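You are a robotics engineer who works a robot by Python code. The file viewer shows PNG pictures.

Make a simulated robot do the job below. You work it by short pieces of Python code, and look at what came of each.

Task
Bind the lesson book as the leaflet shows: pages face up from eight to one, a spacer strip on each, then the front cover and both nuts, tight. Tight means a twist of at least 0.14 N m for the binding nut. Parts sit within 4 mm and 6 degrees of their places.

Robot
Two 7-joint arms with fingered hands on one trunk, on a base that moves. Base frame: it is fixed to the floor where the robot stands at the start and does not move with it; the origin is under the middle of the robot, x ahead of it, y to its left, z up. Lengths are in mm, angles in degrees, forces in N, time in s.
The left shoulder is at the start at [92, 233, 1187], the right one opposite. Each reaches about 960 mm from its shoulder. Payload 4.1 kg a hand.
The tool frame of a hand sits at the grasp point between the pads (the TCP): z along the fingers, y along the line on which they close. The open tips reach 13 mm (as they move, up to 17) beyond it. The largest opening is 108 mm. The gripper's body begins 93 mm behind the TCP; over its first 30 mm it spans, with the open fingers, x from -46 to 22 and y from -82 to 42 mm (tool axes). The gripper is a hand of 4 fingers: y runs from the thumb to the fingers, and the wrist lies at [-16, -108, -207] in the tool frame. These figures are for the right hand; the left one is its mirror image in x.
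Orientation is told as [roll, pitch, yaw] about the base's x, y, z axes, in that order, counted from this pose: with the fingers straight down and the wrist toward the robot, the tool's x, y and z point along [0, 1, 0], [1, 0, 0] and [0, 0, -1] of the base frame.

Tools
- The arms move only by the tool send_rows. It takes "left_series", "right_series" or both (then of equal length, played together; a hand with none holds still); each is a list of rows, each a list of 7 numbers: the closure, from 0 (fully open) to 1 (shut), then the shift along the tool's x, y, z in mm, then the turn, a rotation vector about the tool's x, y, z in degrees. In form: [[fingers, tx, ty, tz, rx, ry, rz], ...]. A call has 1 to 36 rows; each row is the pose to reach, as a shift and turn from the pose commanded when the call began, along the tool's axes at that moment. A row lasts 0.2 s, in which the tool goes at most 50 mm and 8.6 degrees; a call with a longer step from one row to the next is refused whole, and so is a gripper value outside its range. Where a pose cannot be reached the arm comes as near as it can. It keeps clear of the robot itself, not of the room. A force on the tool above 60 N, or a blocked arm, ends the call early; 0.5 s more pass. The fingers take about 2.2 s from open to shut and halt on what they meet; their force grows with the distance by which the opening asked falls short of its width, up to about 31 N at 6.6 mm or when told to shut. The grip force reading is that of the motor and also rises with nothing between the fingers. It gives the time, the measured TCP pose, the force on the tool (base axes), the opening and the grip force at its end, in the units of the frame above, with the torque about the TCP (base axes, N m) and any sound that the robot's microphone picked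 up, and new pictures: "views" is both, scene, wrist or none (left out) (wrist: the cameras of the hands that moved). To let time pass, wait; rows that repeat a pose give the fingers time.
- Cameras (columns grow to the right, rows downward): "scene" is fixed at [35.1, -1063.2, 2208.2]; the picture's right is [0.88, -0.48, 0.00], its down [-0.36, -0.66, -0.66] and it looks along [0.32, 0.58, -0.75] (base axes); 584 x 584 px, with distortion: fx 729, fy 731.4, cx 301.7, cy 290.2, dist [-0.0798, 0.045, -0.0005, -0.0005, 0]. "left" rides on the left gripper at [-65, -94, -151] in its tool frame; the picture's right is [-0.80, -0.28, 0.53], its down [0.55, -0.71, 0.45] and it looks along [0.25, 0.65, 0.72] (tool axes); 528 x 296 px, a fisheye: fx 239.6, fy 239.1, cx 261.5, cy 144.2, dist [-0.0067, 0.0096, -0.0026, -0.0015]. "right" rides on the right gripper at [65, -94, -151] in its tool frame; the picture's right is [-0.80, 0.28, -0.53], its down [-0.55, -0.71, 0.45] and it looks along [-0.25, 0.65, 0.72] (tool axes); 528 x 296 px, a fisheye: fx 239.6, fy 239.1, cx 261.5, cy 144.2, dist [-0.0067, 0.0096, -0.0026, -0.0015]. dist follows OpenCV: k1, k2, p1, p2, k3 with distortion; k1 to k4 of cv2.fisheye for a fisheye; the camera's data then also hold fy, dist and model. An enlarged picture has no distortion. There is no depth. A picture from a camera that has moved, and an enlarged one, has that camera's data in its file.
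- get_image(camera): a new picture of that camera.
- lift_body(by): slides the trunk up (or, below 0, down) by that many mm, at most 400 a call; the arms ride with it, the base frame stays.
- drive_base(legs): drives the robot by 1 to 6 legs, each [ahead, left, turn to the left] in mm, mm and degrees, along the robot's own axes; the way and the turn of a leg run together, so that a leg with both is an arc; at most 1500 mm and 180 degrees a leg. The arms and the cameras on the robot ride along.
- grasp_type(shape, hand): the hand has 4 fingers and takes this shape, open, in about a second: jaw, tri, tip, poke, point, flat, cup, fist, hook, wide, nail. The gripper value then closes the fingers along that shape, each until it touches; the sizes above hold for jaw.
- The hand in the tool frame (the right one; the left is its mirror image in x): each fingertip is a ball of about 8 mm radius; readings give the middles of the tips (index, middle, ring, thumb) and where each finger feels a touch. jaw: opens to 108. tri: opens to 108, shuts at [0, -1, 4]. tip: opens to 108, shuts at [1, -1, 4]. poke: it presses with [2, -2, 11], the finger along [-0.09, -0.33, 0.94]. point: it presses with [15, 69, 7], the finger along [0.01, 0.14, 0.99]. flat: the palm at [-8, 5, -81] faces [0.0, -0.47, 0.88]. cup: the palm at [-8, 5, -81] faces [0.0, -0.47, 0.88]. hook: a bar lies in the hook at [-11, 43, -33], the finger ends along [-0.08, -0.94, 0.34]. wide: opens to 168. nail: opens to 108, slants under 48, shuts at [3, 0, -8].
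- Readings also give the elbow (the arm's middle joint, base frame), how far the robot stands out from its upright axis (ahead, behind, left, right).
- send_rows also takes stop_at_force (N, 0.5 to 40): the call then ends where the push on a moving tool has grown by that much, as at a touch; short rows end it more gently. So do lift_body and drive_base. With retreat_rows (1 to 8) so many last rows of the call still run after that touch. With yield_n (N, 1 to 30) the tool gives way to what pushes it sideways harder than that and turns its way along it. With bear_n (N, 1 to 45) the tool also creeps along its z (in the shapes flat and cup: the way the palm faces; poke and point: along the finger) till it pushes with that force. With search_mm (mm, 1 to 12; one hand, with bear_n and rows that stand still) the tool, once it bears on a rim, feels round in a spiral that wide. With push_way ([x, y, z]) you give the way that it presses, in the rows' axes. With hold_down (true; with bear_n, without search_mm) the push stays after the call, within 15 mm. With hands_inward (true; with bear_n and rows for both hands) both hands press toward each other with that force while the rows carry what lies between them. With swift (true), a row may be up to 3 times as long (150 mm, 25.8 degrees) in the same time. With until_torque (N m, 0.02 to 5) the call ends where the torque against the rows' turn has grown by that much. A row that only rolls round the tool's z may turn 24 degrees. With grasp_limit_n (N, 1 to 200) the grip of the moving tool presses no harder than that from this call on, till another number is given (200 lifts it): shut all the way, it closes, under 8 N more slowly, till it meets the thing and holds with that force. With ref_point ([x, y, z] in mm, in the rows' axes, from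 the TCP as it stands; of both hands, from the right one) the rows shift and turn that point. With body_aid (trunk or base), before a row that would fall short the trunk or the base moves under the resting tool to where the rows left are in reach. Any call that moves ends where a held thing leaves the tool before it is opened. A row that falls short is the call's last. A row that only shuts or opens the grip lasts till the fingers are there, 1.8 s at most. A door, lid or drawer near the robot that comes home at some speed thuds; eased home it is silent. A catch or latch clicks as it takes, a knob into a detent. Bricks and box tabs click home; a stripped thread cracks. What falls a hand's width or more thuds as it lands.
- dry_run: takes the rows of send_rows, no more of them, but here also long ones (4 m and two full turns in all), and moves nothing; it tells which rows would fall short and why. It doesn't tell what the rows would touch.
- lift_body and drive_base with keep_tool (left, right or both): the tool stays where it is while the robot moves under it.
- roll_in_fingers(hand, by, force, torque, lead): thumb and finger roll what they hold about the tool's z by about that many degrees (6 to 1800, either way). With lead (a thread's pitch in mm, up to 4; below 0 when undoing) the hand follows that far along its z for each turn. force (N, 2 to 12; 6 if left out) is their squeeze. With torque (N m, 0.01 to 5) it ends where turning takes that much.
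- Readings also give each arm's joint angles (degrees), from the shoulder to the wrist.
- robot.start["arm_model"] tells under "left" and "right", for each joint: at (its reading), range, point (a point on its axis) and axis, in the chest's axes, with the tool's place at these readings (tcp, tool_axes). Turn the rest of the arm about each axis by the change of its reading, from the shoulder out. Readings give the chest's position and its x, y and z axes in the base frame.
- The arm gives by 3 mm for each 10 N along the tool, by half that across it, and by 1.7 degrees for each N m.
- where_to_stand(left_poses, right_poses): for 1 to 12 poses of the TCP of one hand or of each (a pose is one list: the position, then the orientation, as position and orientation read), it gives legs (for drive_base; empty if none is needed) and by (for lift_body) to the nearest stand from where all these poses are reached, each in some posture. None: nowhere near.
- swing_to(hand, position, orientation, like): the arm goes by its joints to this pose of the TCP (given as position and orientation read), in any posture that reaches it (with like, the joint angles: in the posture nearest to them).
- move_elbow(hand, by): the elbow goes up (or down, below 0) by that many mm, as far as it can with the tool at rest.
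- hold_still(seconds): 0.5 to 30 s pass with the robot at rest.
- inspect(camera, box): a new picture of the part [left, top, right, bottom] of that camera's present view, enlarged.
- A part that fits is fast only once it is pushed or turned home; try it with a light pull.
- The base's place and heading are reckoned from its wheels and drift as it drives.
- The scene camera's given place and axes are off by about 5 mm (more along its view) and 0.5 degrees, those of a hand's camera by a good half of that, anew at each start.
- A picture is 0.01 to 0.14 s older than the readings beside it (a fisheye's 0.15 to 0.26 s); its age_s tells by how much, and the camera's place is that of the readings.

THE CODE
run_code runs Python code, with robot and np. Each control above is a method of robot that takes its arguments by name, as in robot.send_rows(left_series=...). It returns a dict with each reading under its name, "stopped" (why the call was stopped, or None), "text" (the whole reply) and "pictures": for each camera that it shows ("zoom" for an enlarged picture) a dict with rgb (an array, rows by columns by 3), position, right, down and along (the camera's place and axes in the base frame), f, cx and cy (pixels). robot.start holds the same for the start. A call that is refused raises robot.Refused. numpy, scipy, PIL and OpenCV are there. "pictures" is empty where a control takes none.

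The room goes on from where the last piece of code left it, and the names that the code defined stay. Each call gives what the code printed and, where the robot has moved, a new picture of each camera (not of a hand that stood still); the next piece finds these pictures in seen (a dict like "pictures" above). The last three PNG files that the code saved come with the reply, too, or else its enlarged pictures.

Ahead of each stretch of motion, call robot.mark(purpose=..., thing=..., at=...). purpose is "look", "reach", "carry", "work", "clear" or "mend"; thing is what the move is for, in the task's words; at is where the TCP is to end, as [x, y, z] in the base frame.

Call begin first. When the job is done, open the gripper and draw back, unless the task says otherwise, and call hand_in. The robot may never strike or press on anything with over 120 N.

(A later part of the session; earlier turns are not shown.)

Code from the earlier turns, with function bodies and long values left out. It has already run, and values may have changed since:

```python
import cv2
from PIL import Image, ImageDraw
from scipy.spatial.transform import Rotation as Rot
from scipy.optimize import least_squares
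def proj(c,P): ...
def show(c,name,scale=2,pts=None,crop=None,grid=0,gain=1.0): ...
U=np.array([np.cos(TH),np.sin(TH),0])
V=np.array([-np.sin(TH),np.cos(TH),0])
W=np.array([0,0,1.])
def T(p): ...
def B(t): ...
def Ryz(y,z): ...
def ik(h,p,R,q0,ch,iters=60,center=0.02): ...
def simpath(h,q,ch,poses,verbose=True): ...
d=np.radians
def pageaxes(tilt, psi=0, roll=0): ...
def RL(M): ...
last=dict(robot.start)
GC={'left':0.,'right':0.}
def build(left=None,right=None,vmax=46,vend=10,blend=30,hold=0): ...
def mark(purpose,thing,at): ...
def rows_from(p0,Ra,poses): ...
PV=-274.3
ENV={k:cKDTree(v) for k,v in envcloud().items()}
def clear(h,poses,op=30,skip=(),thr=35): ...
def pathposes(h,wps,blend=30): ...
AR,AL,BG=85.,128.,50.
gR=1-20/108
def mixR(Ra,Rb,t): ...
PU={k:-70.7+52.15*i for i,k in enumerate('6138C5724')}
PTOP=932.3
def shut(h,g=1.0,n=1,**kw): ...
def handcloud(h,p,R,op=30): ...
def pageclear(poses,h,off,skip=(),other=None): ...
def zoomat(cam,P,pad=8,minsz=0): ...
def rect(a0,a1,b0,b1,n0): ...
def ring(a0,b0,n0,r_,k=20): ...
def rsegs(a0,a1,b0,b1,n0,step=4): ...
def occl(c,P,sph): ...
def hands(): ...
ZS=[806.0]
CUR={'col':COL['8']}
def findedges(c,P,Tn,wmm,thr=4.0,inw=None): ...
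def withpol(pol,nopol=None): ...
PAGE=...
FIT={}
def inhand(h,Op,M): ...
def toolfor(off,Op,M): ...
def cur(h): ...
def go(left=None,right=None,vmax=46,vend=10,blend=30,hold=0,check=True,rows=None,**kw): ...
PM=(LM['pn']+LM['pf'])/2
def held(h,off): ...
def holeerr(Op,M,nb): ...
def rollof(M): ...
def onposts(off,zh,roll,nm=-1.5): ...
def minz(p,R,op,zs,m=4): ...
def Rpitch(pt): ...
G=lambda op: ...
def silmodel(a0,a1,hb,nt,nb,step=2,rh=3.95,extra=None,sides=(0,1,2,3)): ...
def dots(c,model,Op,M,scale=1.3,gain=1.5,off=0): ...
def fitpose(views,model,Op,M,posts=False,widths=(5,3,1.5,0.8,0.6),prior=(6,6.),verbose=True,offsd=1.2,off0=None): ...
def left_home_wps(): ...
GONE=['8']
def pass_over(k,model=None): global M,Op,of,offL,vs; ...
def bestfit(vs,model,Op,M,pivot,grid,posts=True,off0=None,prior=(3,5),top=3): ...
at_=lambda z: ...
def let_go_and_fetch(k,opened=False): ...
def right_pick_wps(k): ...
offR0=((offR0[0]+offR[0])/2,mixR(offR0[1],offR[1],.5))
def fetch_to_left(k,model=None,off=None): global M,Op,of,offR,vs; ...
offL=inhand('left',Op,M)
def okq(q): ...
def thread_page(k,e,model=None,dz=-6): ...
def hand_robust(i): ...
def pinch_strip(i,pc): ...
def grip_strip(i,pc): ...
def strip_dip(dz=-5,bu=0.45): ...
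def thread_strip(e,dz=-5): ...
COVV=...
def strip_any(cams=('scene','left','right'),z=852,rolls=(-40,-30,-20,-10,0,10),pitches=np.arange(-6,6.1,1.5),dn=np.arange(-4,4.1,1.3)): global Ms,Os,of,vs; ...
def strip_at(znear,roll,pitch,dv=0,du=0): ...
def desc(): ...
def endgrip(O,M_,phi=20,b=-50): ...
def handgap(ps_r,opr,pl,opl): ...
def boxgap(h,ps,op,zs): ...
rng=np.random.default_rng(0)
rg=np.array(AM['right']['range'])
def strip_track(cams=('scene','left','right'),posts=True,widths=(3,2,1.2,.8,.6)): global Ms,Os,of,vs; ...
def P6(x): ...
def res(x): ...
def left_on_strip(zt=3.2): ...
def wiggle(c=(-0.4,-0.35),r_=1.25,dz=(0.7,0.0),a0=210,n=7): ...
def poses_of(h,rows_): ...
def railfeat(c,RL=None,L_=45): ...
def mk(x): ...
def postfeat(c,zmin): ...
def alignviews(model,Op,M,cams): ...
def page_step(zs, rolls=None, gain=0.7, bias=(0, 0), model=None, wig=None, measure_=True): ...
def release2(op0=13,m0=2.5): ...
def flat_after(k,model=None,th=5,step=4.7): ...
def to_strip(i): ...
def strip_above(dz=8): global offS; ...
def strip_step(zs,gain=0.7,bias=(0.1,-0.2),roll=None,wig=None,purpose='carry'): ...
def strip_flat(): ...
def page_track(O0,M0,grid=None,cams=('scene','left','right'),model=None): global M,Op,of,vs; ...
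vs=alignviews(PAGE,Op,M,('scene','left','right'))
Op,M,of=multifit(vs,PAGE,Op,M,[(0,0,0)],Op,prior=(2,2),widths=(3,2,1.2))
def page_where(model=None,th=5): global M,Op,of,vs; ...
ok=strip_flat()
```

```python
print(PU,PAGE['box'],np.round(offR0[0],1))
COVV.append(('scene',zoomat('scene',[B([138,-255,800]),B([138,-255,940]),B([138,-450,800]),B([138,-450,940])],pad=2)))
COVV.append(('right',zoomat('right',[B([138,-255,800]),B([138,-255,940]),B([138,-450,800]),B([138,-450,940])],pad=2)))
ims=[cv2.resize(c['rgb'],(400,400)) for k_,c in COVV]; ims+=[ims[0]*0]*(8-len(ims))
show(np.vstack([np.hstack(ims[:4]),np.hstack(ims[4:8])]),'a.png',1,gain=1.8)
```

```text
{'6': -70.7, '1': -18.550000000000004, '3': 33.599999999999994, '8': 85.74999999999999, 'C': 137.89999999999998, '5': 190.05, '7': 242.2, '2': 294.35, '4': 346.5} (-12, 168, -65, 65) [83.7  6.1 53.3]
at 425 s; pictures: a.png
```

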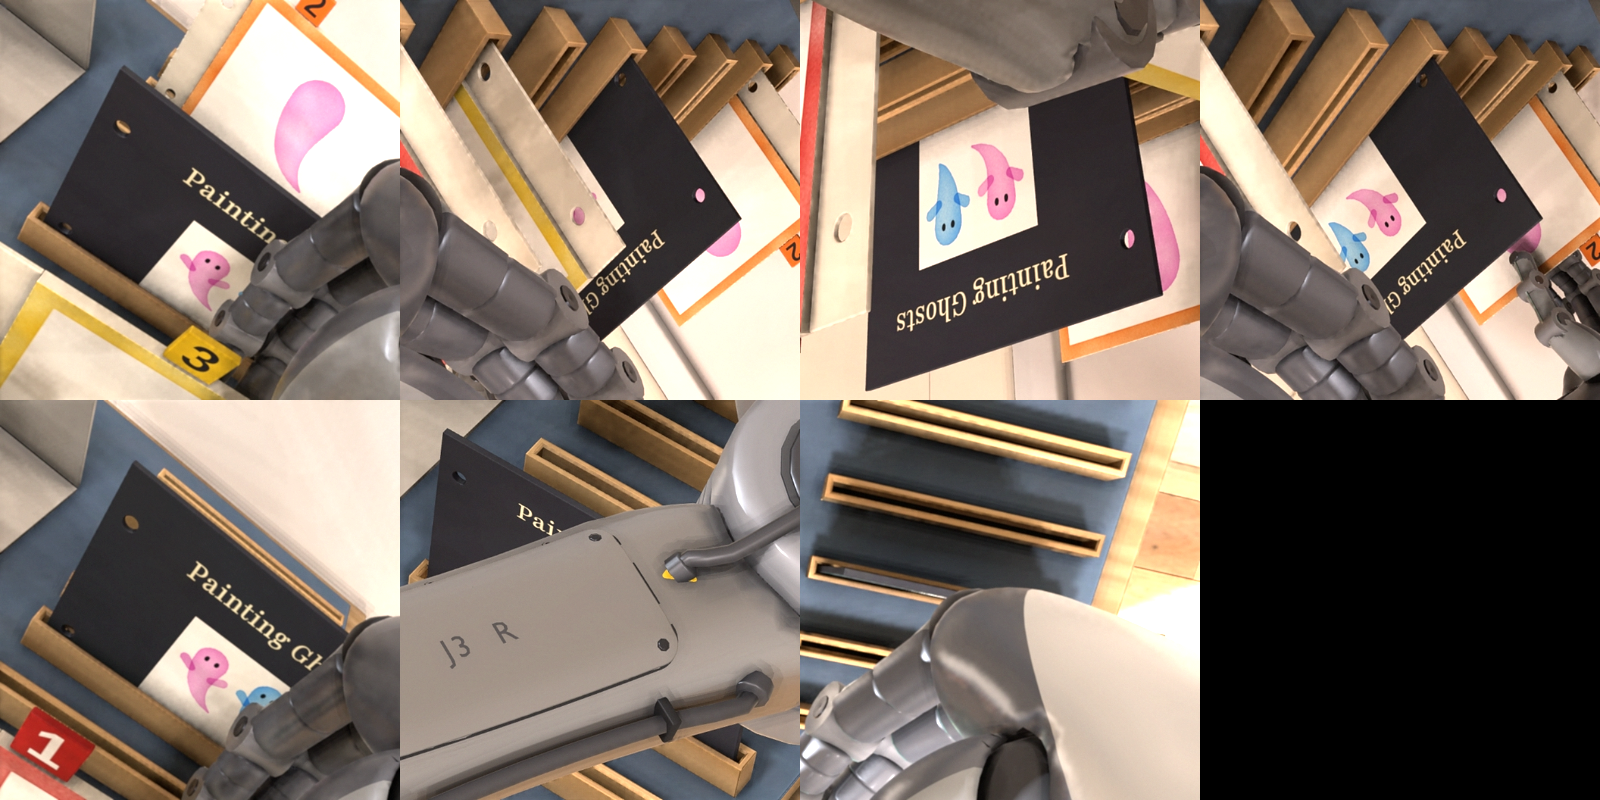

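```python
def rectify(c,O,M_,a0,a1,b0,b1,n0,ppm=3.5,gain=1.8):
    A,Bq=np.meshgrid(np.arange(a0,a1,1/ppm),np.arange(b1,b0,-1/ppm)); P=O+np.c_[A.ravel(),Bq.ravel(),np.full(A.size,n0)]@M_.T; uv=proj(c,P).reshape(*A.shape,2).astype(np.float32)
    im=np.clip(cv2.remap(c['rgb'],uv[...,0],uv[...,1],cv2.INTER_CUBIC).astype(float)*gain,0,255).astype(np.uint8)
    for a in range(int(np.ceil(a0/20)*20),int(a1),20): x=int((a-a0)*ppm); cv2.line(im,(x,0),(x,8),(0,255,0),1); cv2.putText(im,str(a),(x-8,20),0,.35,(0,255,0)); im[::12,x]=(0,255,0)
    for b in range(int(np.ceil(b0/20)*20),int(b1),20): y=int((b1-b)*ppm); cv2.putText(im,str(b),(2,y+3),0,.35,(0,255,0)); im[min(y,im.shape[0]-1),::12]=(0,255,0)
    return im
O0=B([137.9,-274.1,868]); M0=pageaxes(90); print(PV,PTOP,AR,AL,BG)
ims=[rectify(COVV[j][1],O0,M0,-25,185,-72,78,2) for j in(0,2,3,4)]
Image.fromarray(np.vstack([np.hstack(ims[:2]),np.hstack(ims[2:])])).save('a.png')
```

```text
-274.3 932.3 85.0 128.0 50.0
at 425 s; pictures: a.png
```

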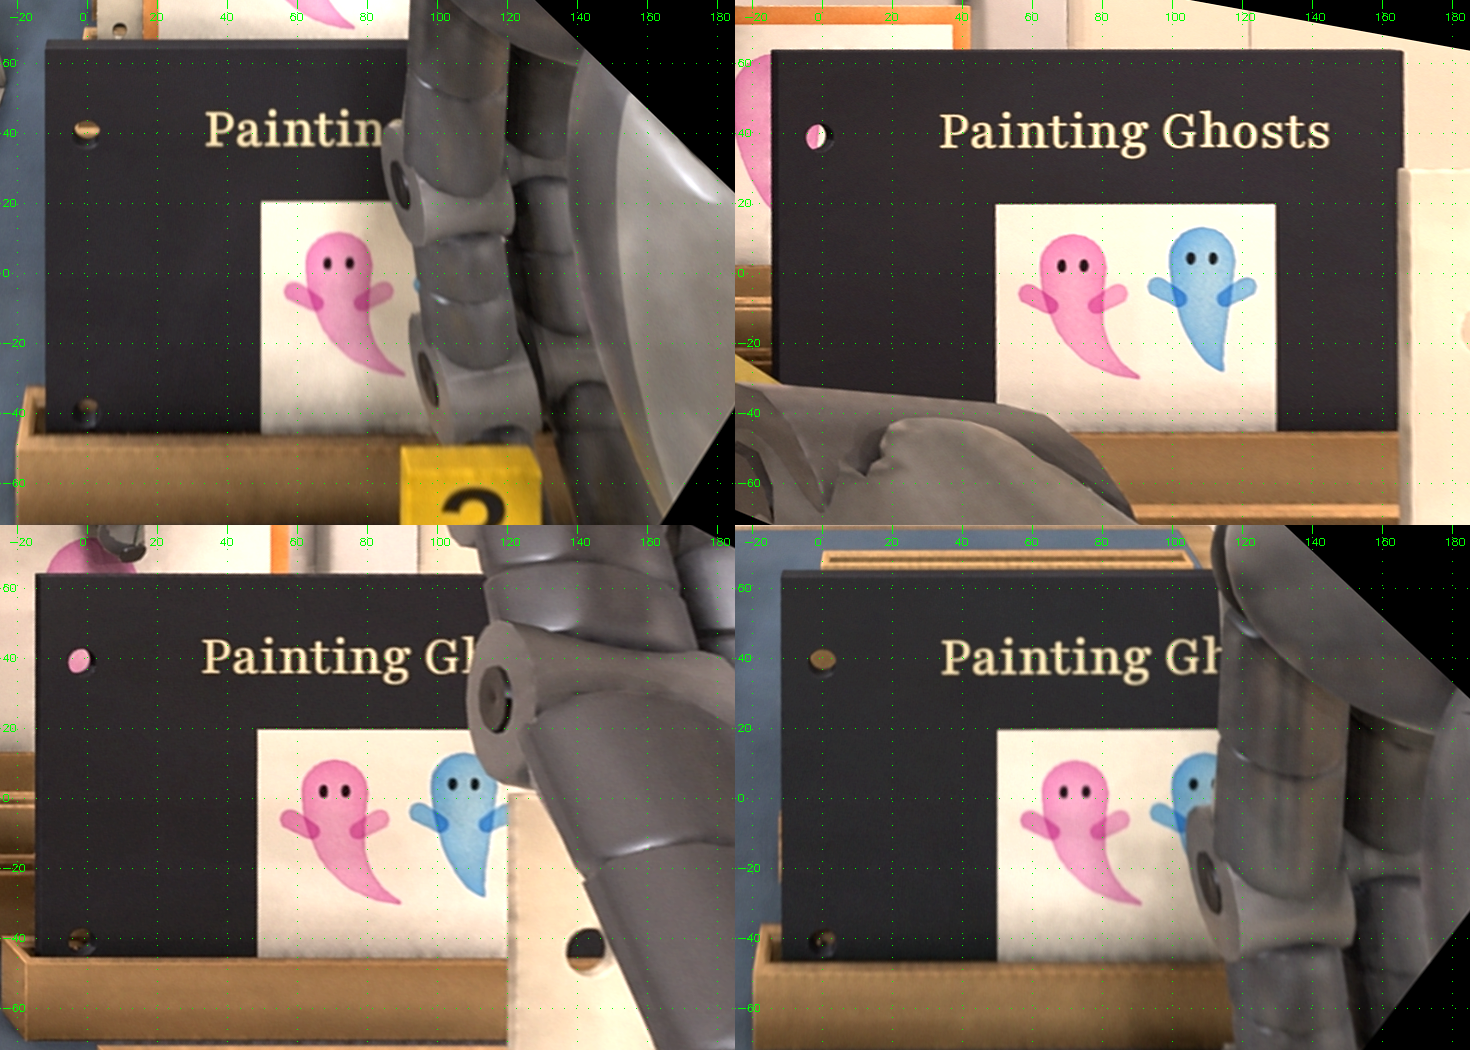

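```python
def covermodel(x=(50,130,-50,20.3),th=4.0,bottom=False):
    segs=rsegs(x[0],x[1],x[2],x[3],th/2,3); ex=withpol(segs if bottom else segs[1:])
    return {'box':(-12,168,-65,65),'nm':0.0,'coarse':silmodel(-12,168,65,th/2,-th/2,step=5,extra=ex),'fine':silmodel(-12,168,65,th/2,-th/2,step=4,extra=ex)}
COVER=covermodel(x=(50,130,-44,20.3)); print(PAGE.keys())
def edgegrip(O,M_,a=159,b=0): R=Ryz(-M_[:,2],-M_[:,0]); return O+M_[:,0]*a+M_[:,1]*b+R[:,0]*6,R
Oc,Mc=B([137.9,-274.3,867.6]),pageaxes(90); pG,RG=edgegrip(Oc,Mc); print(np.round(T(pG),1),np.round((np.array([U,V,W])@RG).T,2))
offC=(RG.T@(Oc-pG),RG.T@Mc); p0,Ra=cur('right'); Vv=RG[:,2]
w1=[(gR,B([90,-440,1060]),mixR(Ra,RG,.55)),(gR,pG-Vv*60+W*40,RG),(gR,pG-Vv*35,RG),(gR,pG,RG)]
sag=Rot.from_rotvec([0,0,0]).as_matrix()
pJ,RJ=toolfor(offC,B([0.3,.5,885]),pageaxes(0,0,4))
w2=[(1,pG+W*55,RG),(1,B([30,-400,965]),mixR(RG,RJ,.7)),(1,pJ-V*80+W*35,RJ),(1,pJ,RJ)]
ch=(np.array(last['chest position']),np.array(last['chest axes']).T)
simpath('right',last['right_joint angles'],ch,[('w%d'%j,w[1],w[2]) for j,w in enumerate(w1+w2)])
print(robot.dry_run(right_series=rows_from(p0,Ra,w1+w2))['text'])
skip=tuple('p'+x for x in GONE); print(list(ENV.keys()))
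print(clear('right',pathposes('right',w1,25),op=20,skip=skip+('pC',),thr=60),clear('right',pathposes('right',w1,25)[:-6],op=20,skip=skip,thr=60))
```

```text
dict_keys(['coarse', 'fine', 'box', 'nb'])
[ 137.9 -433.3  873.6] [[ 0.  0.  1.]
 [ 1. -0. -0.]
 [-0.  1.  0.]]
w0       [  30   69  -32   80  -59   59 -153] err 0.0 elb [-276 -713 1181] wr [  46 -629 1191]
w1       [  26   28   17   29  -66   81 -172] err 123.9 elb [-241 -545 1002] wr [  32 -702  895]
w2       [  32   26   23   13  -73   84 -172] err 167.8 elb [-207 -528 1019] wr [  35 -680  849]
w3       [  28   20   28   26  -78   81 -172] err 143.4 elb [-233 -502  987] wr [  35 -644  850]
w4       [  24   17   32   46  -85   80 -172] err 88.7 elb [-258 -490  967] wr [  32 -642  910]
w5       [   8   36    7   87  -93   81 -106] err 0.0 elb [-358 -608  986] wr [ -36 -601 1064]
w6       [ 17  36 -18  92 -95  77 -70] err 0.0 elb [-300 -587  994] wr [ -10 -437 1054]
w7       [  20   31  -27   89 -100   69  -66] err 0.0 elb [-278 -550  982] wr [ -10 -357 1019]
right hand would fall short: row 2, 3, 4, 5, 6 (row 2: joint 7 at its end (1 is at the shoulder); short by 75.0 mm and 19.0 degrees; another posture of the arm reaches the last pose; with body_aid the robot looks for a place from which the rows are in reach)
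right fingertips at the last pose, as now bent (base frame): [[567.0, -78.0, 878.0], [551.0, -85.0, 879.0], [537.0, -95.0, 878.0], [558.0, -80.0, 915.0]]
['panel', 'rib', 'table', 'p6', 'p1', 'p3', 'p8', 'pC', 'p5', 'p7', 'p2', 'p4', 'posts', 'strips']
{'panel': 51, 'table': 30} {'panel': 51, 'pC': 21}
at 425 s; pictures: scene
```

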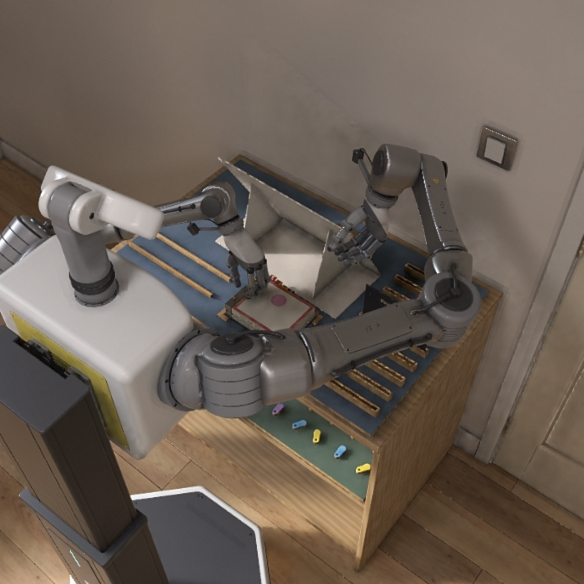

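```python
def edgegrip(O,M_,beta=0,a=155,b=0):
    z=-M_[:,0]*np.cos(d(beta))-M_[:,1]*np.sin(d(beta)); R=Ryz(-M_[:,2],z); return O+M_[:,0]*a+M_[:,1]*b-4*z,R
def plan(beta,a=155,b=0):
    pG,RG=edgegrip(Oc,Mc,beta,a,b); offC=(RG.T@(Oc-pG),RG.T@Mc); z=RG[:,2]
    w1=[(gR,B([95,-430,1060]),mixR(Ra,RG,.55)),(gR,pG-z*55+W*25,RG),(gR,pG-z*32,RG),(gR,pG,RG)]
    pJ,RJ=toolfor(offC,B([0.3,.5,885]),pageaxes(0,0,4))
    w2=[(1,pG+W*55,RG),(1,B([30,-400,965]),mixR(RG,RJ,.7)),(1,pJ-V*80+W*35,RJ),(1,pJ,RJ)]
    return w1,w2,offC
for beta in(10,20,30,45,60):
    w1,w2,offC=plan(beta); q,worst=simpath('right',last['right_joint angles'],ch,[('w%d'%j,w[1],w[2]) for j,w in enumerate(w1)],verbose=False); q2,worst2=simpath('right',q,ch,[('w%d'%j,w[1],w[2]) for j,w in enumerate(w2)],verbose=False)
    print(beta,np.round(q),round(worst),np.round(q2),round(worst2),robot.dry_run(right_series=rows_from(p0,Ra,w1+w2))['text'].split('\n')[0][:170])
for t in range(30):
    q,ep,er,pts=ik('right',*edgegrip(Oc,Mc,0),rg[:,0]+(rg[:,1]-rg[:,0])*rng.random(7),ch,iters=80)
    if ep<1 and er<.5: print(np.round(q),np.round(T(pts[3])))
```

```text
10 [  24.   20.   26.   38.  -85.   76. -172.] 137 [ 26.  33. -33.  83. -91.  72. -76.] 83 right hand would fall short: row 2, 3, 4, 5, 6 (row 2: joint 7 at its end (1 is at the shoulder); short by 76.0 mm and 17.0 degrees; another posture of the arm reaches th
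20 [  21.   22.   19.   48.  -88.   70. -172.] 114 [ 33.  35. -41.  75. -82.  75. -85.] 71 right hand would fall short: row 2, 3, 4, 5, 6 (row 2: joint 7 at its end (1 is at the shoulder); short by 62.0 mm and 14.0 degrees; another posture of the arm reaches th
30 [  18.   27.   10.   57.  -89.   63. -172.] 91 [ 41.  34. -50.  67. -75.  80. -95.] 54 right hand would fall short: row 2, 3, 4, 5, 6 (row 2: joint 7 at its end (1 is at the shoulder); short by 47.0 mm and 10.0 degrees; another posture of the arm reaches th
45 [  17.   41.  -10.   68.  -89.   48. -172.] 50 [  52.   31.  -65.   54.  -64.   87. -111.] 16 right hand would fall short: row 2, 3, 4, 5 (row 2: joint 7 at its end (1 is at the shoulder); short by 19.0 mm and 4.0 degrees; another posture of the arm reaches the la
60 [  31.   62.  -48.   78.  -88.   27. -165.] 0 [  62.   24.  -81.   38.  -55.   95. -128.] 0 every row is in reach
[ 56.  13. 147.  47. 162. 108. 127.] [-127. -428. 1065.]
[  50.   46. -106.   32. -126.  -74.  -49.] [-162. -590. 1119.]
[ 38.  50. -89.  54.  45.  62. 115.] [-218. -624. 1088.]
[ 25.  15.  38.  58.  88. -83.  -3.] [-252. -479.  967.]
[ 23.  34. -29.  38. -19.  64. 142.] [-262. -566. 1000.]
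[  51.   46. -107.   32. -124.  -74.  -49.] [-160. -588. 1120.]
[  46.   48.  -89.   34. -141.  -69.  -46.] [-176. -602. 1112.]
[ 25.  40. -48.  43.   1.  61. 135.] [-259. -592. 1021.]
[  55.   13.  115.   46.   12. -108.  -29.] [-122. -433. 1073.]
[ 21.  23.  19.  57. 106. -73.  -5.] [-271. -526.  974.]
[ 25.  15.  37.  58.  89. -83.  -3.] [-252. -480.  967.]
[ 40.  50. -93.  55.  49.  63. 113.] [-211. -624. 1095.]
[ 56.  13. 147.  47. 162. 108. 127.] [-127. -428. 1065.]
[  30.   14.   54.   30. -105.   88.  151.] [-227. -473.  981.]
[ 38.  50. -88.  54.  45.  62. 115.] [-218. -624. 1086.]
[ 56.  13. 147.  47. 162. 108. 127.] [-127. -428. 1065.]
[ 22.  21.  23.  57. 102. -75.  -4.] [-268. -516.  971.]
[ 24.  17.  32.  58.  93. -80.  -3.] [-259. -493.  967.]
[ 22.  21.  25.  57. 101. -76.  -4.] [-267. -512.  970.]
[  50.   46. -104.   32. -127.  -73.  -48.] [-163. -591. 1119.]
[  50.   46. -107.   32. -125.  -74.  -49.] [-161. -589. 1120.]
at 425 s; pictures: scene
```

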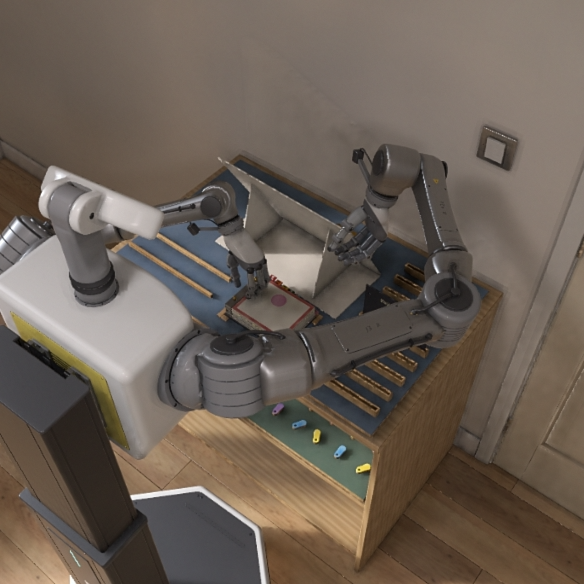

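```python
AL=152.; BL=36.
def Lgrip(Op,M,back=0): return Op+AL*M[:,0]-(BL+back)*M[:,1],RL(M)
def handover_target():
    pL,RLc=cur('left'); Mt=np.array([RLc[:,0],RLc[:,2],-RLc[:,1]]).T@Rot.from_euler('y',-4,degrees=True).as_matrix()
    return pL-AL*Mt[:,0]+(BL+1)*Mt[:,1]+1.0*Mt[:,2],Mt
wl=left_home_wps(); print([np.round(T(w[1])) for w in wl])
k='C'; wr=right_pick_wps(k); print([np.round(T(w[1])) for w in wr])
GC['left']=G(30); rows=build(wl,wr,vmax=46,vend=6,blend=20); print(robot.dry_run(**rows)['text'].split('\n')[0])
g_=[handgap([a],22,b,30)[0] for a,b in zip(poses_of('right',rows['right_series']),poses_of('left',rows['left_series']))]; print(np.array(g_))
# check the later pose over the posts
offT=(np.array([-AL,6,BL+1]),offL[1]); pJ,RJ=onposts(offT,PM[2]-8,17.5,0); p0,Ra=cur('left')
print(np.round(T(pJ),1),robot.dry_run(left_series=rows_from(p0,Ra,wl+[(1,pJ,RJ),(1,pJ-V*45-W*20,Rpitch(30))]))['text'].split('\n')[0])
assert min(g_)>30
r=let_go_and_fetch(k,opened=True)
```

```text
[array([ -5.,  -0., 900.]), array([-45., -90., 985.]), array([ -81., -249., 1031.])]
[array([ 130., -345., 1090.]), array([ 138., -359., 1038.]), array([ 138., -359.,  968.]), array([ 138., -359.,  918.])]
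every row is in reach
[206. 200. 196. 193. 194. 199. 210. 223. 235. 244. 252. 250. 242. 233. 226. 205. 182. 160. 141. 123. 111. 102.  95.  93.]
[ -31.6 -149.2  883.8] every row is in reach
{'posts': 22} {}
t 431.3 rows 25 stopped None []
left T [ -80.4 -247.7 1030.2] ori [-179.6, 55.0, -1.2] F [-0.2, 0.1, 0.5] tq [0.02, -0.02, -0.02] open 28.4 grip 0.2 q [  58   14 -115  112  -43  -99  -70]
right T [ 138.4 -357.7  917.4] ori [0.2, 0.0, 23.7] F [0.4, 0.4, -0.3] tq [0.0, -0.01, -0.01] open 20.8 grip 0.0 q [  57   59  -64   97 -135   60 -119]
at 431 s; pictures: scene, right, left
```

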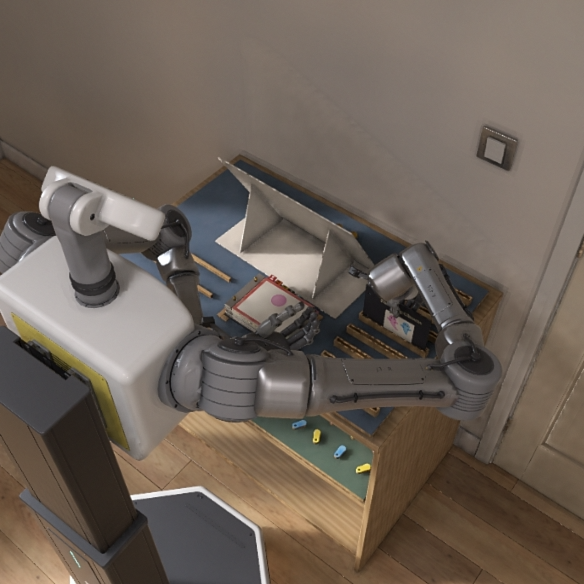

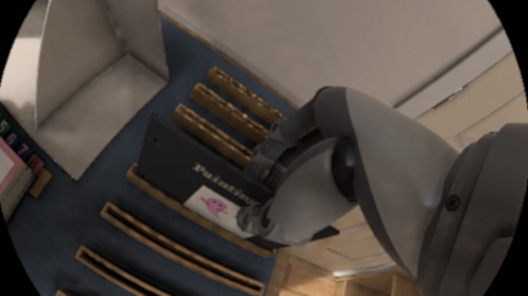

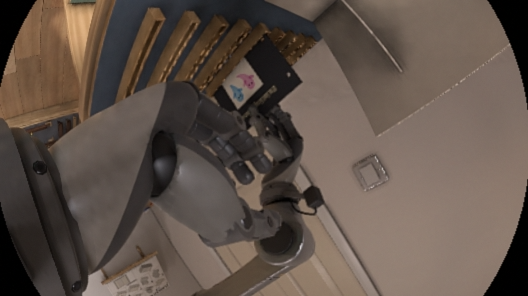

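```python
q=fetch_to_left(k,model=COVER); print(CUR)
Image.fromarray(np.hstack([dots(c,COVER,Op,M,1.0,off=of[k_],gain=1.7) for k_,c in vs])).save('b.png')
Image.fromarray(np.hstack([rectify(dict(c,position=c['position']-of[k_]),Op,M,-25,185,-75,75,2,ppm=2.5) for k_,c in vs])).save('a.png')
```

```text
{'panel': 33, 'hand': 29} {}
t 432.6 None ['right_touch: [[9.5, -0.6, 4.4], [-8.9, 0.0, 4.3], [-27.0, -1.5, -1.2], [-0.4, -4.6, 2.8]]']
right T [ 138.5 -357.5  917.6] ori [0.2, 0.0, 23.9] F [0.2, -0.6, 0.5] tq [-0.01, 0.03, 0.01] open 0.8 grip 27.5 q [  57   59  -64   97 -135   60 -119]
[[8.0, 5.6, 3.8], [-9.6, 7.5, 3.5], [-26.9, 6.1, -0.7], [0.4, -11.1, 2.7]]
t 436.5 rows 17 stopped None ['right_touch: [[9.5, 2.7, 3.7], [-8.7, 0.2, 3.9], [-25.8, -2.4, -0.5], [0.3, -3.1, 2.7]]']
right T [  16.6 -220.4 1077.3] ori [4.0, 54.2, 1.5] F [0.3, -0.8, -0.3] tq [0.0, 0.0, -0.03] open 0.1 grip 31.3 q [  70   47  -59   83  -82   97 -104]
 fit: s 176/250 l 131/189 r 121/153 | move [-0.7  3.4 -8.4] [ 0.8 -4.1 -1.1] sd [0.69 0.7  0.71] off {'l': [0.8, -0.4, 2.1], 'r': [-1.2, -1.1, -0.6], 's': [0.6, 1.5, -1.7]}
left TCP in page [153.1 -37.9  -2.4]
{'col': None}
at 436 s; pictures: scene, right, b.png, a.png
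```

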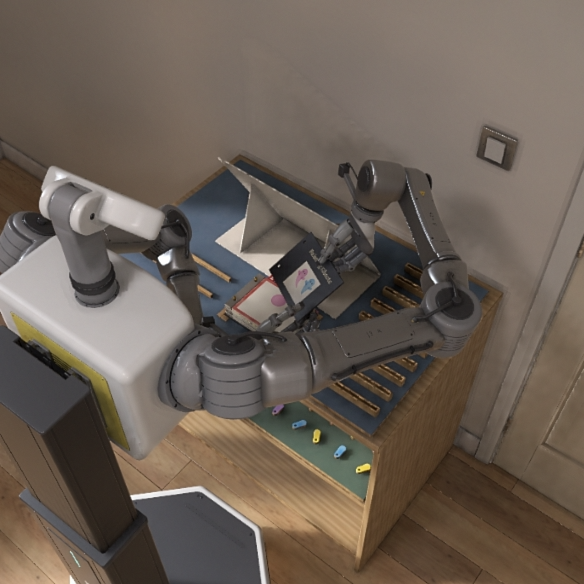

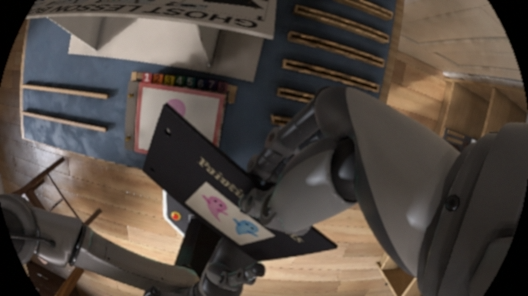

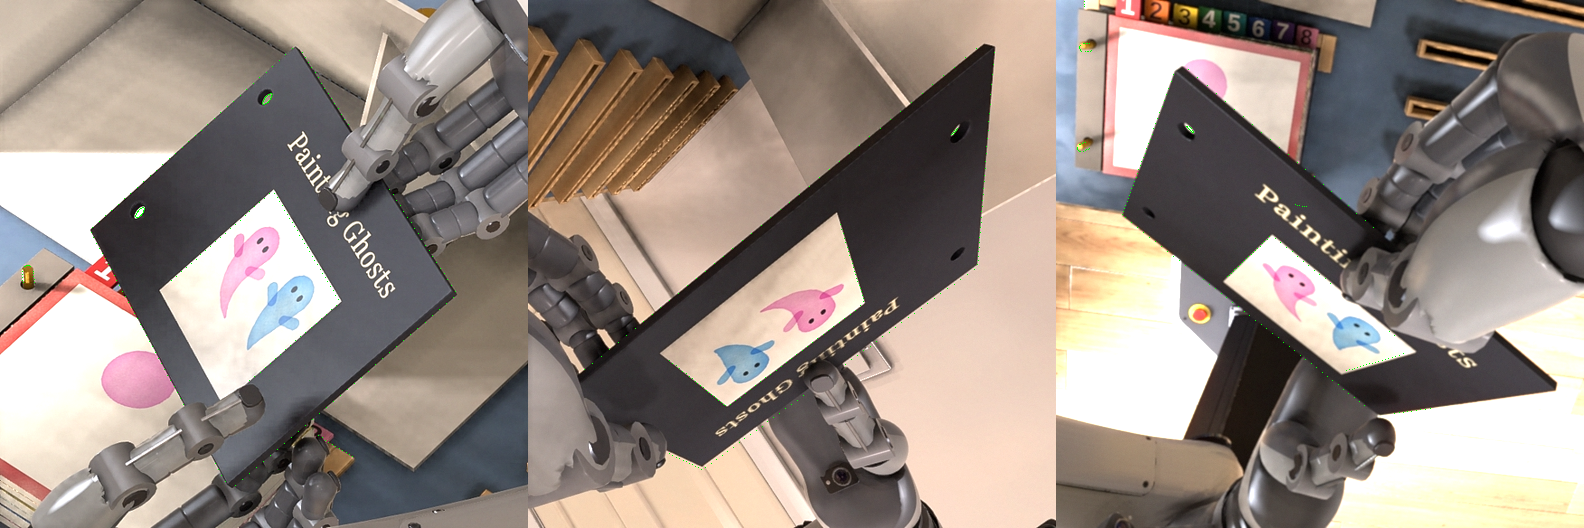

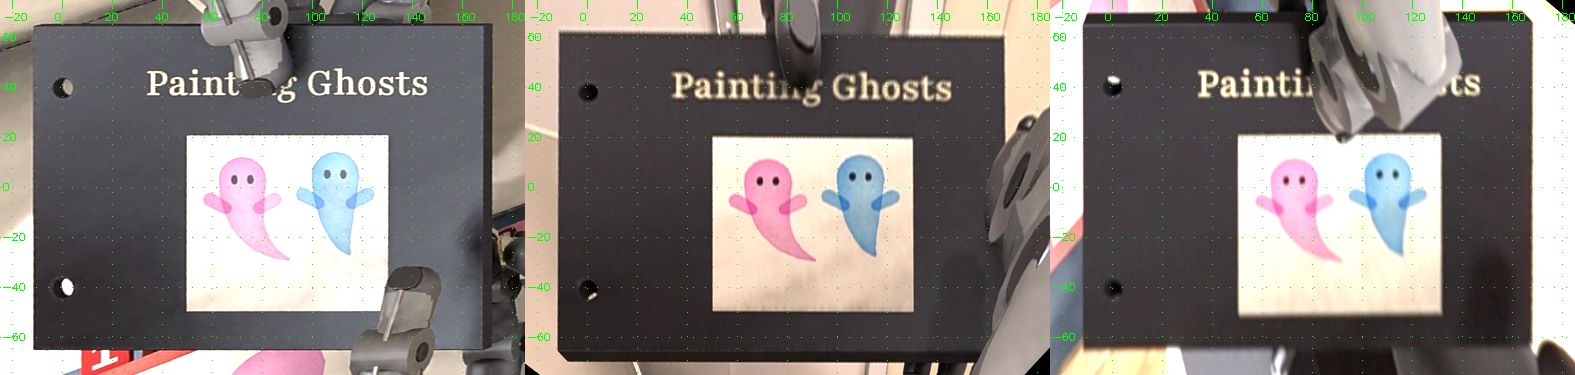

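```python
res_=[]
for th in(3,3.5,4,4.5,5):
    CV=covermodel((50,130,-50,20),th,True); best=None
    for da in(-3,0,3):
        Q=Rot.from_rotvec(M[:,0]*d(da)).as_matrix(); c0=Op+M[:,0]*78
        O1,M1,of1=fitpose(vs,CV,c0+Q@(Op-c0),Q@M,widths=(4,3,2,1.2,.8,.6),verbose=False)
        if best is None or FIT['good']>best[0]: best=(FIT['good'],FIT['n'],O1,M1,of1)
    print(th,best[:2]); res_.append((best,th))
best,th=max(res_,key=lambda x:x[0][0]); COVER=covermodel((50,130,-50,20),th,True); Op,M,of=fitpose(vs,COVER,best[2],best[3],widths=(1.2,.8,.6),off0=best[4])
print('left TCP in cover',np.round(M.T@(cur('left')[0]-Op),1))
Image.fromarray(np.hstack([rectify(dict(c,position=c['position']-of[k_]),Op,M,-25,185,-75,75,th/2,ppm=2.5) for k_,c in vs])).save('a.png')
```

```text
3 (np.int64(493), 674)
3.5 (np.int64(479), 680)
4 (np.int64(446), 664)
4.5 (np.int64(451), 638)
5 (np.int64(433), 578)
 fit: s 170/274 l 159/195 r 163/204 | move [ 0. -0.  0.] [ 0. -0. -0.] sd [0.7  0.71 0.72] off {'l': [0.0, 0.2, 0.7], 'r': [-0.3, -0.4, -0.9], 's': [0.3, 0.2, 0.1]}
left TCP in cover [152.1 -38.7  -3.2]
at 436 s; pictures: a.png
```

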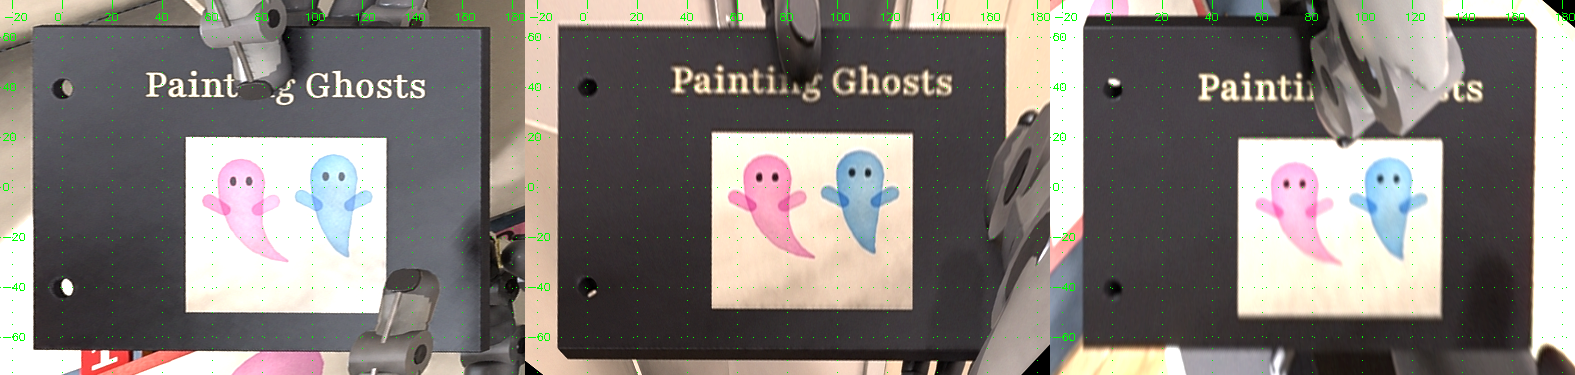

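```python
def cfeat(g,c,O,M_):
    a0,a1,hb,th,r0,r1,s0,s1=g; o=M_.T@(c['position']-O); L=[]; t=np.linspace(.03,.97,36)[:,None]
    def ln(p,q,pol): p,q=np.array(p,float),np.array(q,float); e=(q-p)/np.linalg.norm(q-p); L.append((p+t*(q-p),np.tile(e,(36,1)),np.tile(np.cross([0,0,1.],e)*pol,(36,1))))
    for p,q,nout in[((a0,-hb),(a1,-hb),(0,-1)),((a1,-hb),(a1,hb),(1,0)),((a1,hb),(a0,hb),(0,1)),((a0,hb),(a0,-hb),(-1,0))]:
        n_=-th/2 if (o[:2]-np.array(p))@np.array(nout)>0 else th/2; ln((*p,n_),(*q,n_),0)
    for p,q in[((r0,s0),(r1,s0)),((r1,s0),(r1,s1)),((r1,s1),(r0,s1)),((r0,s1),(r0,s0))]: ln((*p,th/2),(*q,th/2),1)
    for b0 in(40,-40):
        for n1,n2 in((th/2,-th/2),(-th/2,th/2)):
            P,Tn=ring(0,b0,n1,3.95,40); X=P+(P-o)*((n2-n1)/(P[:,2]-o[2]))[:,None]; k_=np.hypot(X[:,0],X[:,1]-b0)<3.6; L.append((P,Tn,0*Tn+np.where(k_,0,np.nan)[:,None]))
    return [np.vstack(x) for x in zip(*L)]
def fitcover(sets,g):
    # sets: list of (vs,O,M)
    x=np.r_[g,np.zeros(24*len(sets))]; sph=hands(); g0=np.array(g,float)
    def pts(x,j,i_,c,O,M_):
        y=x[8+24*j:32+24*j]; O1=O+y[:3]; M1=Rot.from_rotvec(y[3:6]/100).as_matrix()@M_; P,Tn,I=cfeat(x[:8],c,O1,M1); P=P@M1.T+O1; z=y[6+6*i_:12+6*i_]
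        return P+z[:3]+np.cross(z[3:]/100,P-O),Tn@M1.T,I@M1.T
    for w in(2.5,1.5,1,.7):
        D=[]
        for j,(vs_,O,M_) in enumerate(sets):
            for k_,c in vs_:
                i_=['left','right','scene'].index(k_); P,Tn,I=pts(x,j,i_,c,O,M_); v_=~np.isnan(I[:,0]); ok,e,nr,ppm=findedges(c,P,Tn,w,inw=np.nan_to_num(I),thr=3); ok&=v_&~occl(c,P,sph); D.append((j,i_,c,O,M_,ok,e[ok],nr[ok],ppm[ok]))
        def parts(x): return [((proj(c,pts(x,j,i_,c,O,M_)[0][ok])-e)*nr).sum(1)/ppm for j,i_,c,O,M_,ok,e,nr,ppm in D]
        sig=np.tile(np.r_[[5]*3,[8]*3,([1.2]*3+[.26]*3)*2,[1.2]*3,[.1]*3],len(sets))
        def res(x): o=np.concatenate(parts(x))/max(.15,w/5); return np.r_[np.sign(o)*np.sqrt(np.log1p(o*o))*.6,(x[:8]-g0)/1.5,x[8:]/sig]
        x=least_squares(res,x,max_nfev=20).x
    print([('%d/%d'%((np.abs(o)<.3).sum(),len(o))) for o in parts(x)],np.round(x[:8],2),np.round(x[8:],1)); return x
x=fitcover([(vs,Op,M)],[-12,168,65,3.6,50,130,-50,20])
```

```text
['278/302', '235/265', '163/230'] [-11.22 167.53  64.74   4.06  49.8  130.15 -49.17  20.96] [ 0.3  0.   0.8  0.3 -0.4 -0.3  0.4  0.3  0.3  0.2  0.4  0.4 -0.  -0.3  0.1 -0.2 -0.2 -0.  -0.3  0.  -0.3  0.  -0.  -0.1]
at 436 s; pictures: none, as the robot has not moved
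```

```python
def covermodel2(g):
    a0,a1,hb,th,r0,r1,s0,s1=g; ex=withpol(rsegs(r0,r1,s0,s1,th/2,3))
    return {'box':(-12,168,-65,65),'nm':0.0,'coarse':silmodel(a0,a1,hb,th/2,-th/2,step=5,extra=ex),'fine':silmodel(a0,a1,hb,th/2,-th/2,step=4,extra=ex)}
gC=x[:8].copy(); COVER=covermodel2(gC); Op=Op+x[8:11]; M=Rot.from_rotvec(x[11:14]/100).as_matrix()@M
pass_over(k,model=COVER)
x=fitcover([(vs,Op,M)],gC)
Image.fromarray(np.hstack([dots(c,COVER,Op,M,1.0,off=of[k_],gain=1.7) for k_,c in vs])).save('a.png')
```

```text
t 438.0 None ['left_touch: [[-10.1, 2.3, 5.2], [9.0, 0.0, 2.1], -, [-0.5, -3.1, 4.3]]', 'right_touch: [[7.9, 1.8, 3.9], [-8.0, 0.2, 4.0], [-26.6, -3.5, -0.2], [0.2, -3.5, 3.2]]']
left T [ -80.6 -247.8 1030.1] ori [-179.6, 55.0, -1.2] F [-0.2, -0.4, -0.5] tq [-0.04, -0.02, -0.06] open 0.0 grip 30.9 q [  58   14 -115  112  -43  -99  -70]
[[-9.1, 7.9, 4.2], [9.9, 6.0, 3.5], [26.6, 6.3, -0.3], [-0.8, -8.1, 2.6]]
t 440.4 rows 4 stopped None ['left_touch: [[-9.8, 1.1, 4.3], [9.2, 2.1, 3.3], -, [-1.2, -1.8, 2.8]]']
right T [  48.6 -237.9 1103.2] ori [3.9, 54.2, 1.5] F [-0.5, -0.5, -0.2] tq [-0.02, 0.0, 0.02] open 21.8 grip 0.0 q [  73   47  -58   76  -80  100 -109]
 fit: s 150/188 l 20/67 r 22/72 | move [-1.8 -4.2  8.6] [1.  3.8 1.9] sd [0.72 0.71 0.75] off {'l': [1.5, -0.4, 1.0], 'r': [0.0, -1.0, 0.3], 's': [-1.9, 1.6, -1.1]}
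in left [-151.7   14.9   40. ] [ 1.6 -6.5 -0.1]
Traceback (most recent call last):
  File "code177", line 5, in <module>
    pass_over(k,model=COVER)
    ~~~~~~~~~^^^^^^^^^^^^^^^
  File "code67", line 12, in pass_over
    if FIT['worst']<0.6: raise RuntimeError('poor fit')
                         ^^^^^^^^^^^^^^^^^^^^^^^^^^^^^^
RuntimeError: poor fit
at 440 s; pictures: scene, right, left, 1292_zoom.png, 1293_zoom.png, 1294_zoom.png
```

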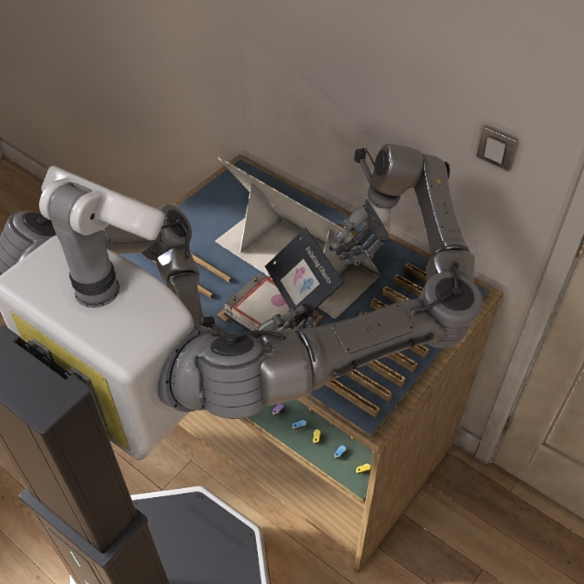

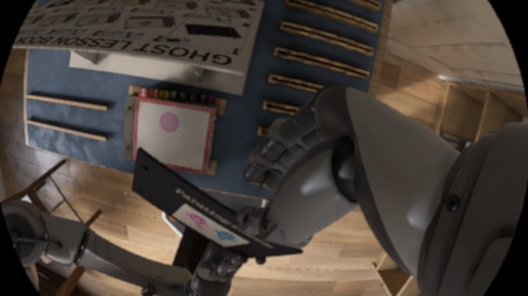

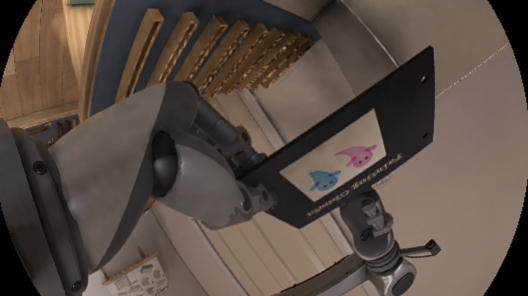

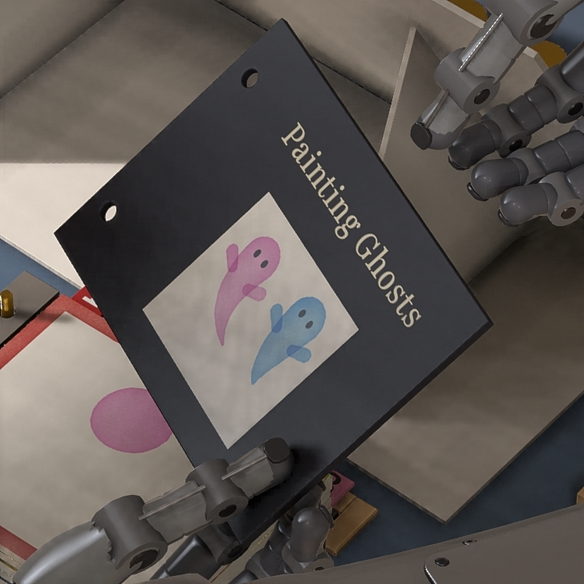

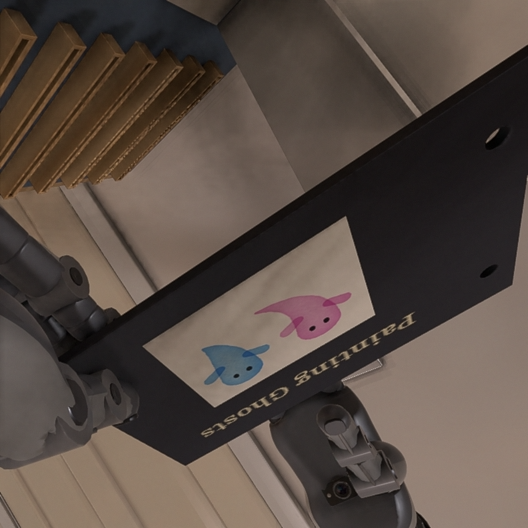

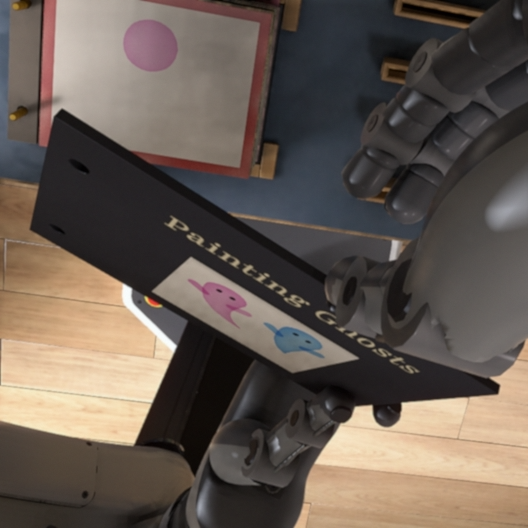

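```python
pL=cur('left')[0]; allp=rect(-20,175,-70,75,0)@M.T+Op; allp=np.vstack([allp,allp+M[:,2]*30]); vs=[(k_,zoomat(k_,allp)) for k_ in('scene','left','right')]
Op,M,of=bestfit(vs,COVER,Op,M,pL,dict(da=[-2,0,2],db=[-3,0,3],dn=[-2,0,2],pitch=np.arange(-4,20.1,1.5),roll=np.arange(-6,8.1,1.5),yaw=[-2,0,2]),posts=False,top=4)
Op,M,of=fitpose(vs,COVER,Op,M,widths=(3,2,1.2,.8,.6)); offL=inhand('left',Op,M)
print('in left',np.round(offL[0],1),np.round(np.degrees(Rot.from_matrix(np.array([[1,0,0],[0,0,1],[0,-1,0.]])@offL[1]).as_rotvec()),1),'TCP in cover',np.round(M.T@(pL-Op),1),last['left_fingertips'])
x=fitcover([(vs,Op,M)],gC)
Image.fromarray(np.hstack([dots(c,COVER,Op,M,1.0,off=of[k_],gain=1.7) for k_,c in vs])).save('a.png')
```

```text
coarse [-2. -3. -2.  2.  6. -2.] [600, 572, 556, 599]
 fit: s 286/302 l 192/243 r 118/205 | move [ 0.  0. -0.] [ 0.   0.1 -0. ] sd [0.68 0.68 0.69] off {'l': [-0.4, -0.3, 0.5], 'r': [1.0, 0.3, -0.1], 's': [-0.6, 0.0, -0.4]}
 fit: s 285/302 l 191/242 r 122/207 | move [-0. -0. -0.] [-0. -0.  0.] sd [0.69 0.7  0.7 ] off {'l': [-0.4, -0.3, 0.5], 'r': [0.9, 0.3, -0.2], 's': [-0.6, -0.0, -0.3]}
in left [-153.1    0.4   41.4] [ 3.1 -0.8 -1.1] TCP in cover [153.9 -38.3   0.5] [[-10.1, 6.9, 4.6], [8.7, 6.8, 3.0], [27.4, 0.8, 0.0], [0.0, -6.5, 3.0]]
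['315/332', '232/279', '173/247'] [-11.58 168.27  64.76   3.87  49.91 130.76 -49.15  20.98] [ 0.4  0.2 -0.3 -0.4  0.  -0.2  0.1 -0.2  0.8  0.3  0.5  0.6  0.7  0.1 -0.3 -0.2 -0.6  0.2 -0.8  0.1 -0.4 -0.   0.  -0.1]
at 440 s; pictures: a.png
```

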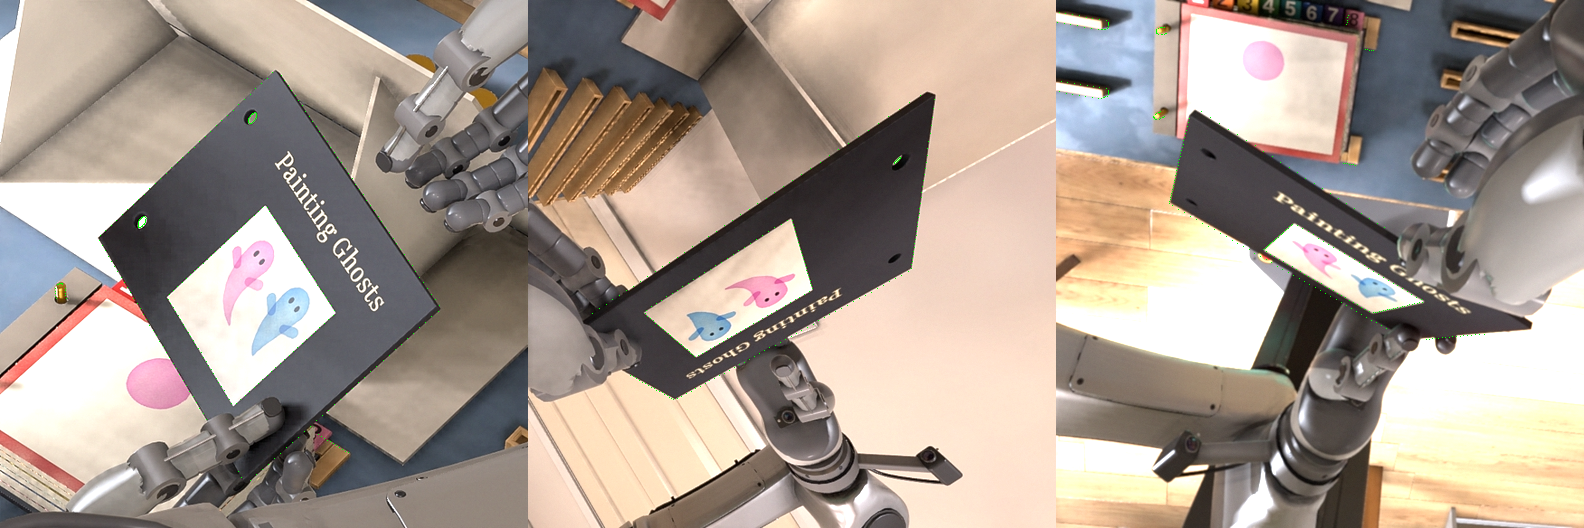

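```python
gC=(gC+x[:8])/2; COVER=covermodel2(gC)
for ro in(14,15,16,17):
    zh=846.3+11.1*np.tan(d(ro))+2/np.cos(d(ro)); p,R=onposts(offL,zh,ro,0); print(ro,round(zh-PM[2],1),np.round(T(p),1),[round(minz(p,R,op,ZS[0],3),1) for op in(2,10,14,22)])
def cover_align(wide=False):
    global Op,M,of,vs,offL
    O0,M0=held('left',offL); vs=alignviews(COVER,O0,M0,('scene','left','right'))
    grid=dict(da=[-2,0,2],db=[-2,0,2],dn=[-2,0,2],pitch=np.arange(-6,3.1,1.5),roll=np.arange(-4,2.1,.7),yaw=[-1,0,1]) if wide else dict(da=[-1.5,0,1.5],db=[-1.5,0,1.5],dn=[-1.5,0,1.5],pitch=[-1,0,1],roll=np.arange(-2,2.1,.7),yaw=[-.6,0,.6])
    Op,M,of=bestfit(vs,COVER,O0,M0,cur('left')[0],grid,top=3 if wide else 2); offL=inhand('left',Op,M); e=holeerr(Op,M,0)
    print(e,'roll %.1f pitch %.1f'%(rollof(M),np.degrees(np.arcsin(M[2,1]))),np.round(offL[0],1))
    Image.fromarray(np.hstack([dots(c,COVER,Op,M,1.0,off=of[k_],gain=1.4) for k_,c in vs[::2]])).save('a.png'); return e
p,R=onposts(offL,PM[2]+18,14.5,0); wl=[(1,p+[0,0,45]-10*V,mixR(cur('left')[1],R,.85)),(1,p+[0,0,20],R),(1,p,R)]
print(pageclear(pathposes('left',wl,16),'left',offL,skip=tuple('p'+x for x in GONE),other=handcloud('right',*cur('right'),20)))
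mark('carry','front cover',p); r=go(left=wl,vmax=36,vend=5,blend=16,hold=2,views='both'); e=cover_align(True)
```

```text
14 -7.9 [ -37.8 -148.7  888.8] [np.float64(890.5), np.float64(893.8), np.float64(895.5), np.float64(898.8)]
15 -7.6 [ -37.8 -148.1  891.7] [np.float64(890.5), np.float64(893.8), np.float64(895.5), np.float64(898.8)]
16 -7.4 [ -37.8 -147.3  894.5] [np.float64(890.5), np.float64(893.8), np.float64(895.4), np.float64(898.7)]
17 -7.2 [ -37.8 -146.6  897.3] [np.float64(890.5), np.float64(893.8), np.float64(895.4), np.float64(898.7)]
{'posts': 18, 'hand': 19}
t 443.5 rows 13 stopped None ['left_touch: [[-9.9, 2.0, 5.1], [10.4, 0.4, 2.6], -, [-0.7, -1.8, 2.7]]']
left T [ -38.9 -148.8  914.6] ori [76.6, 75.6, -78.9] F [-0.6, -0.2, 0.0] tq [-0.07, 0.02, 0.0] open 0.0 grip 30.9 q [ 46  23 -98 120 -12 -95 -63]
 coarse [ 2.   0.   0.   0.  -0.5  0. ] [1281, 1273, 1279]
 fit: s 147/163 sP 44/47 s 201/253 sP 24/26 l 107/124 lP 54/55 l 196/243 lP 0/0 r 173/183 rP 44/59 r 287/295 rP 1/1 | move [-0.  0.  0.] [-0.  0.  0.] sd [0.09 0.1  0.14] off {'l': [-0.8, -0.2, -0.4], 'r': [0.6, 0.8, -0.3], 's': [-0.0, 0.0, -0.1]}
[array([-1.21, -2.05, 16.82]), array([-1.35, -2.17, 16.32])] roll 15.0 pitch -0.4 [-151.4    1.3   40.7]
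at 444 s; pictures: scene, left, a.png
```

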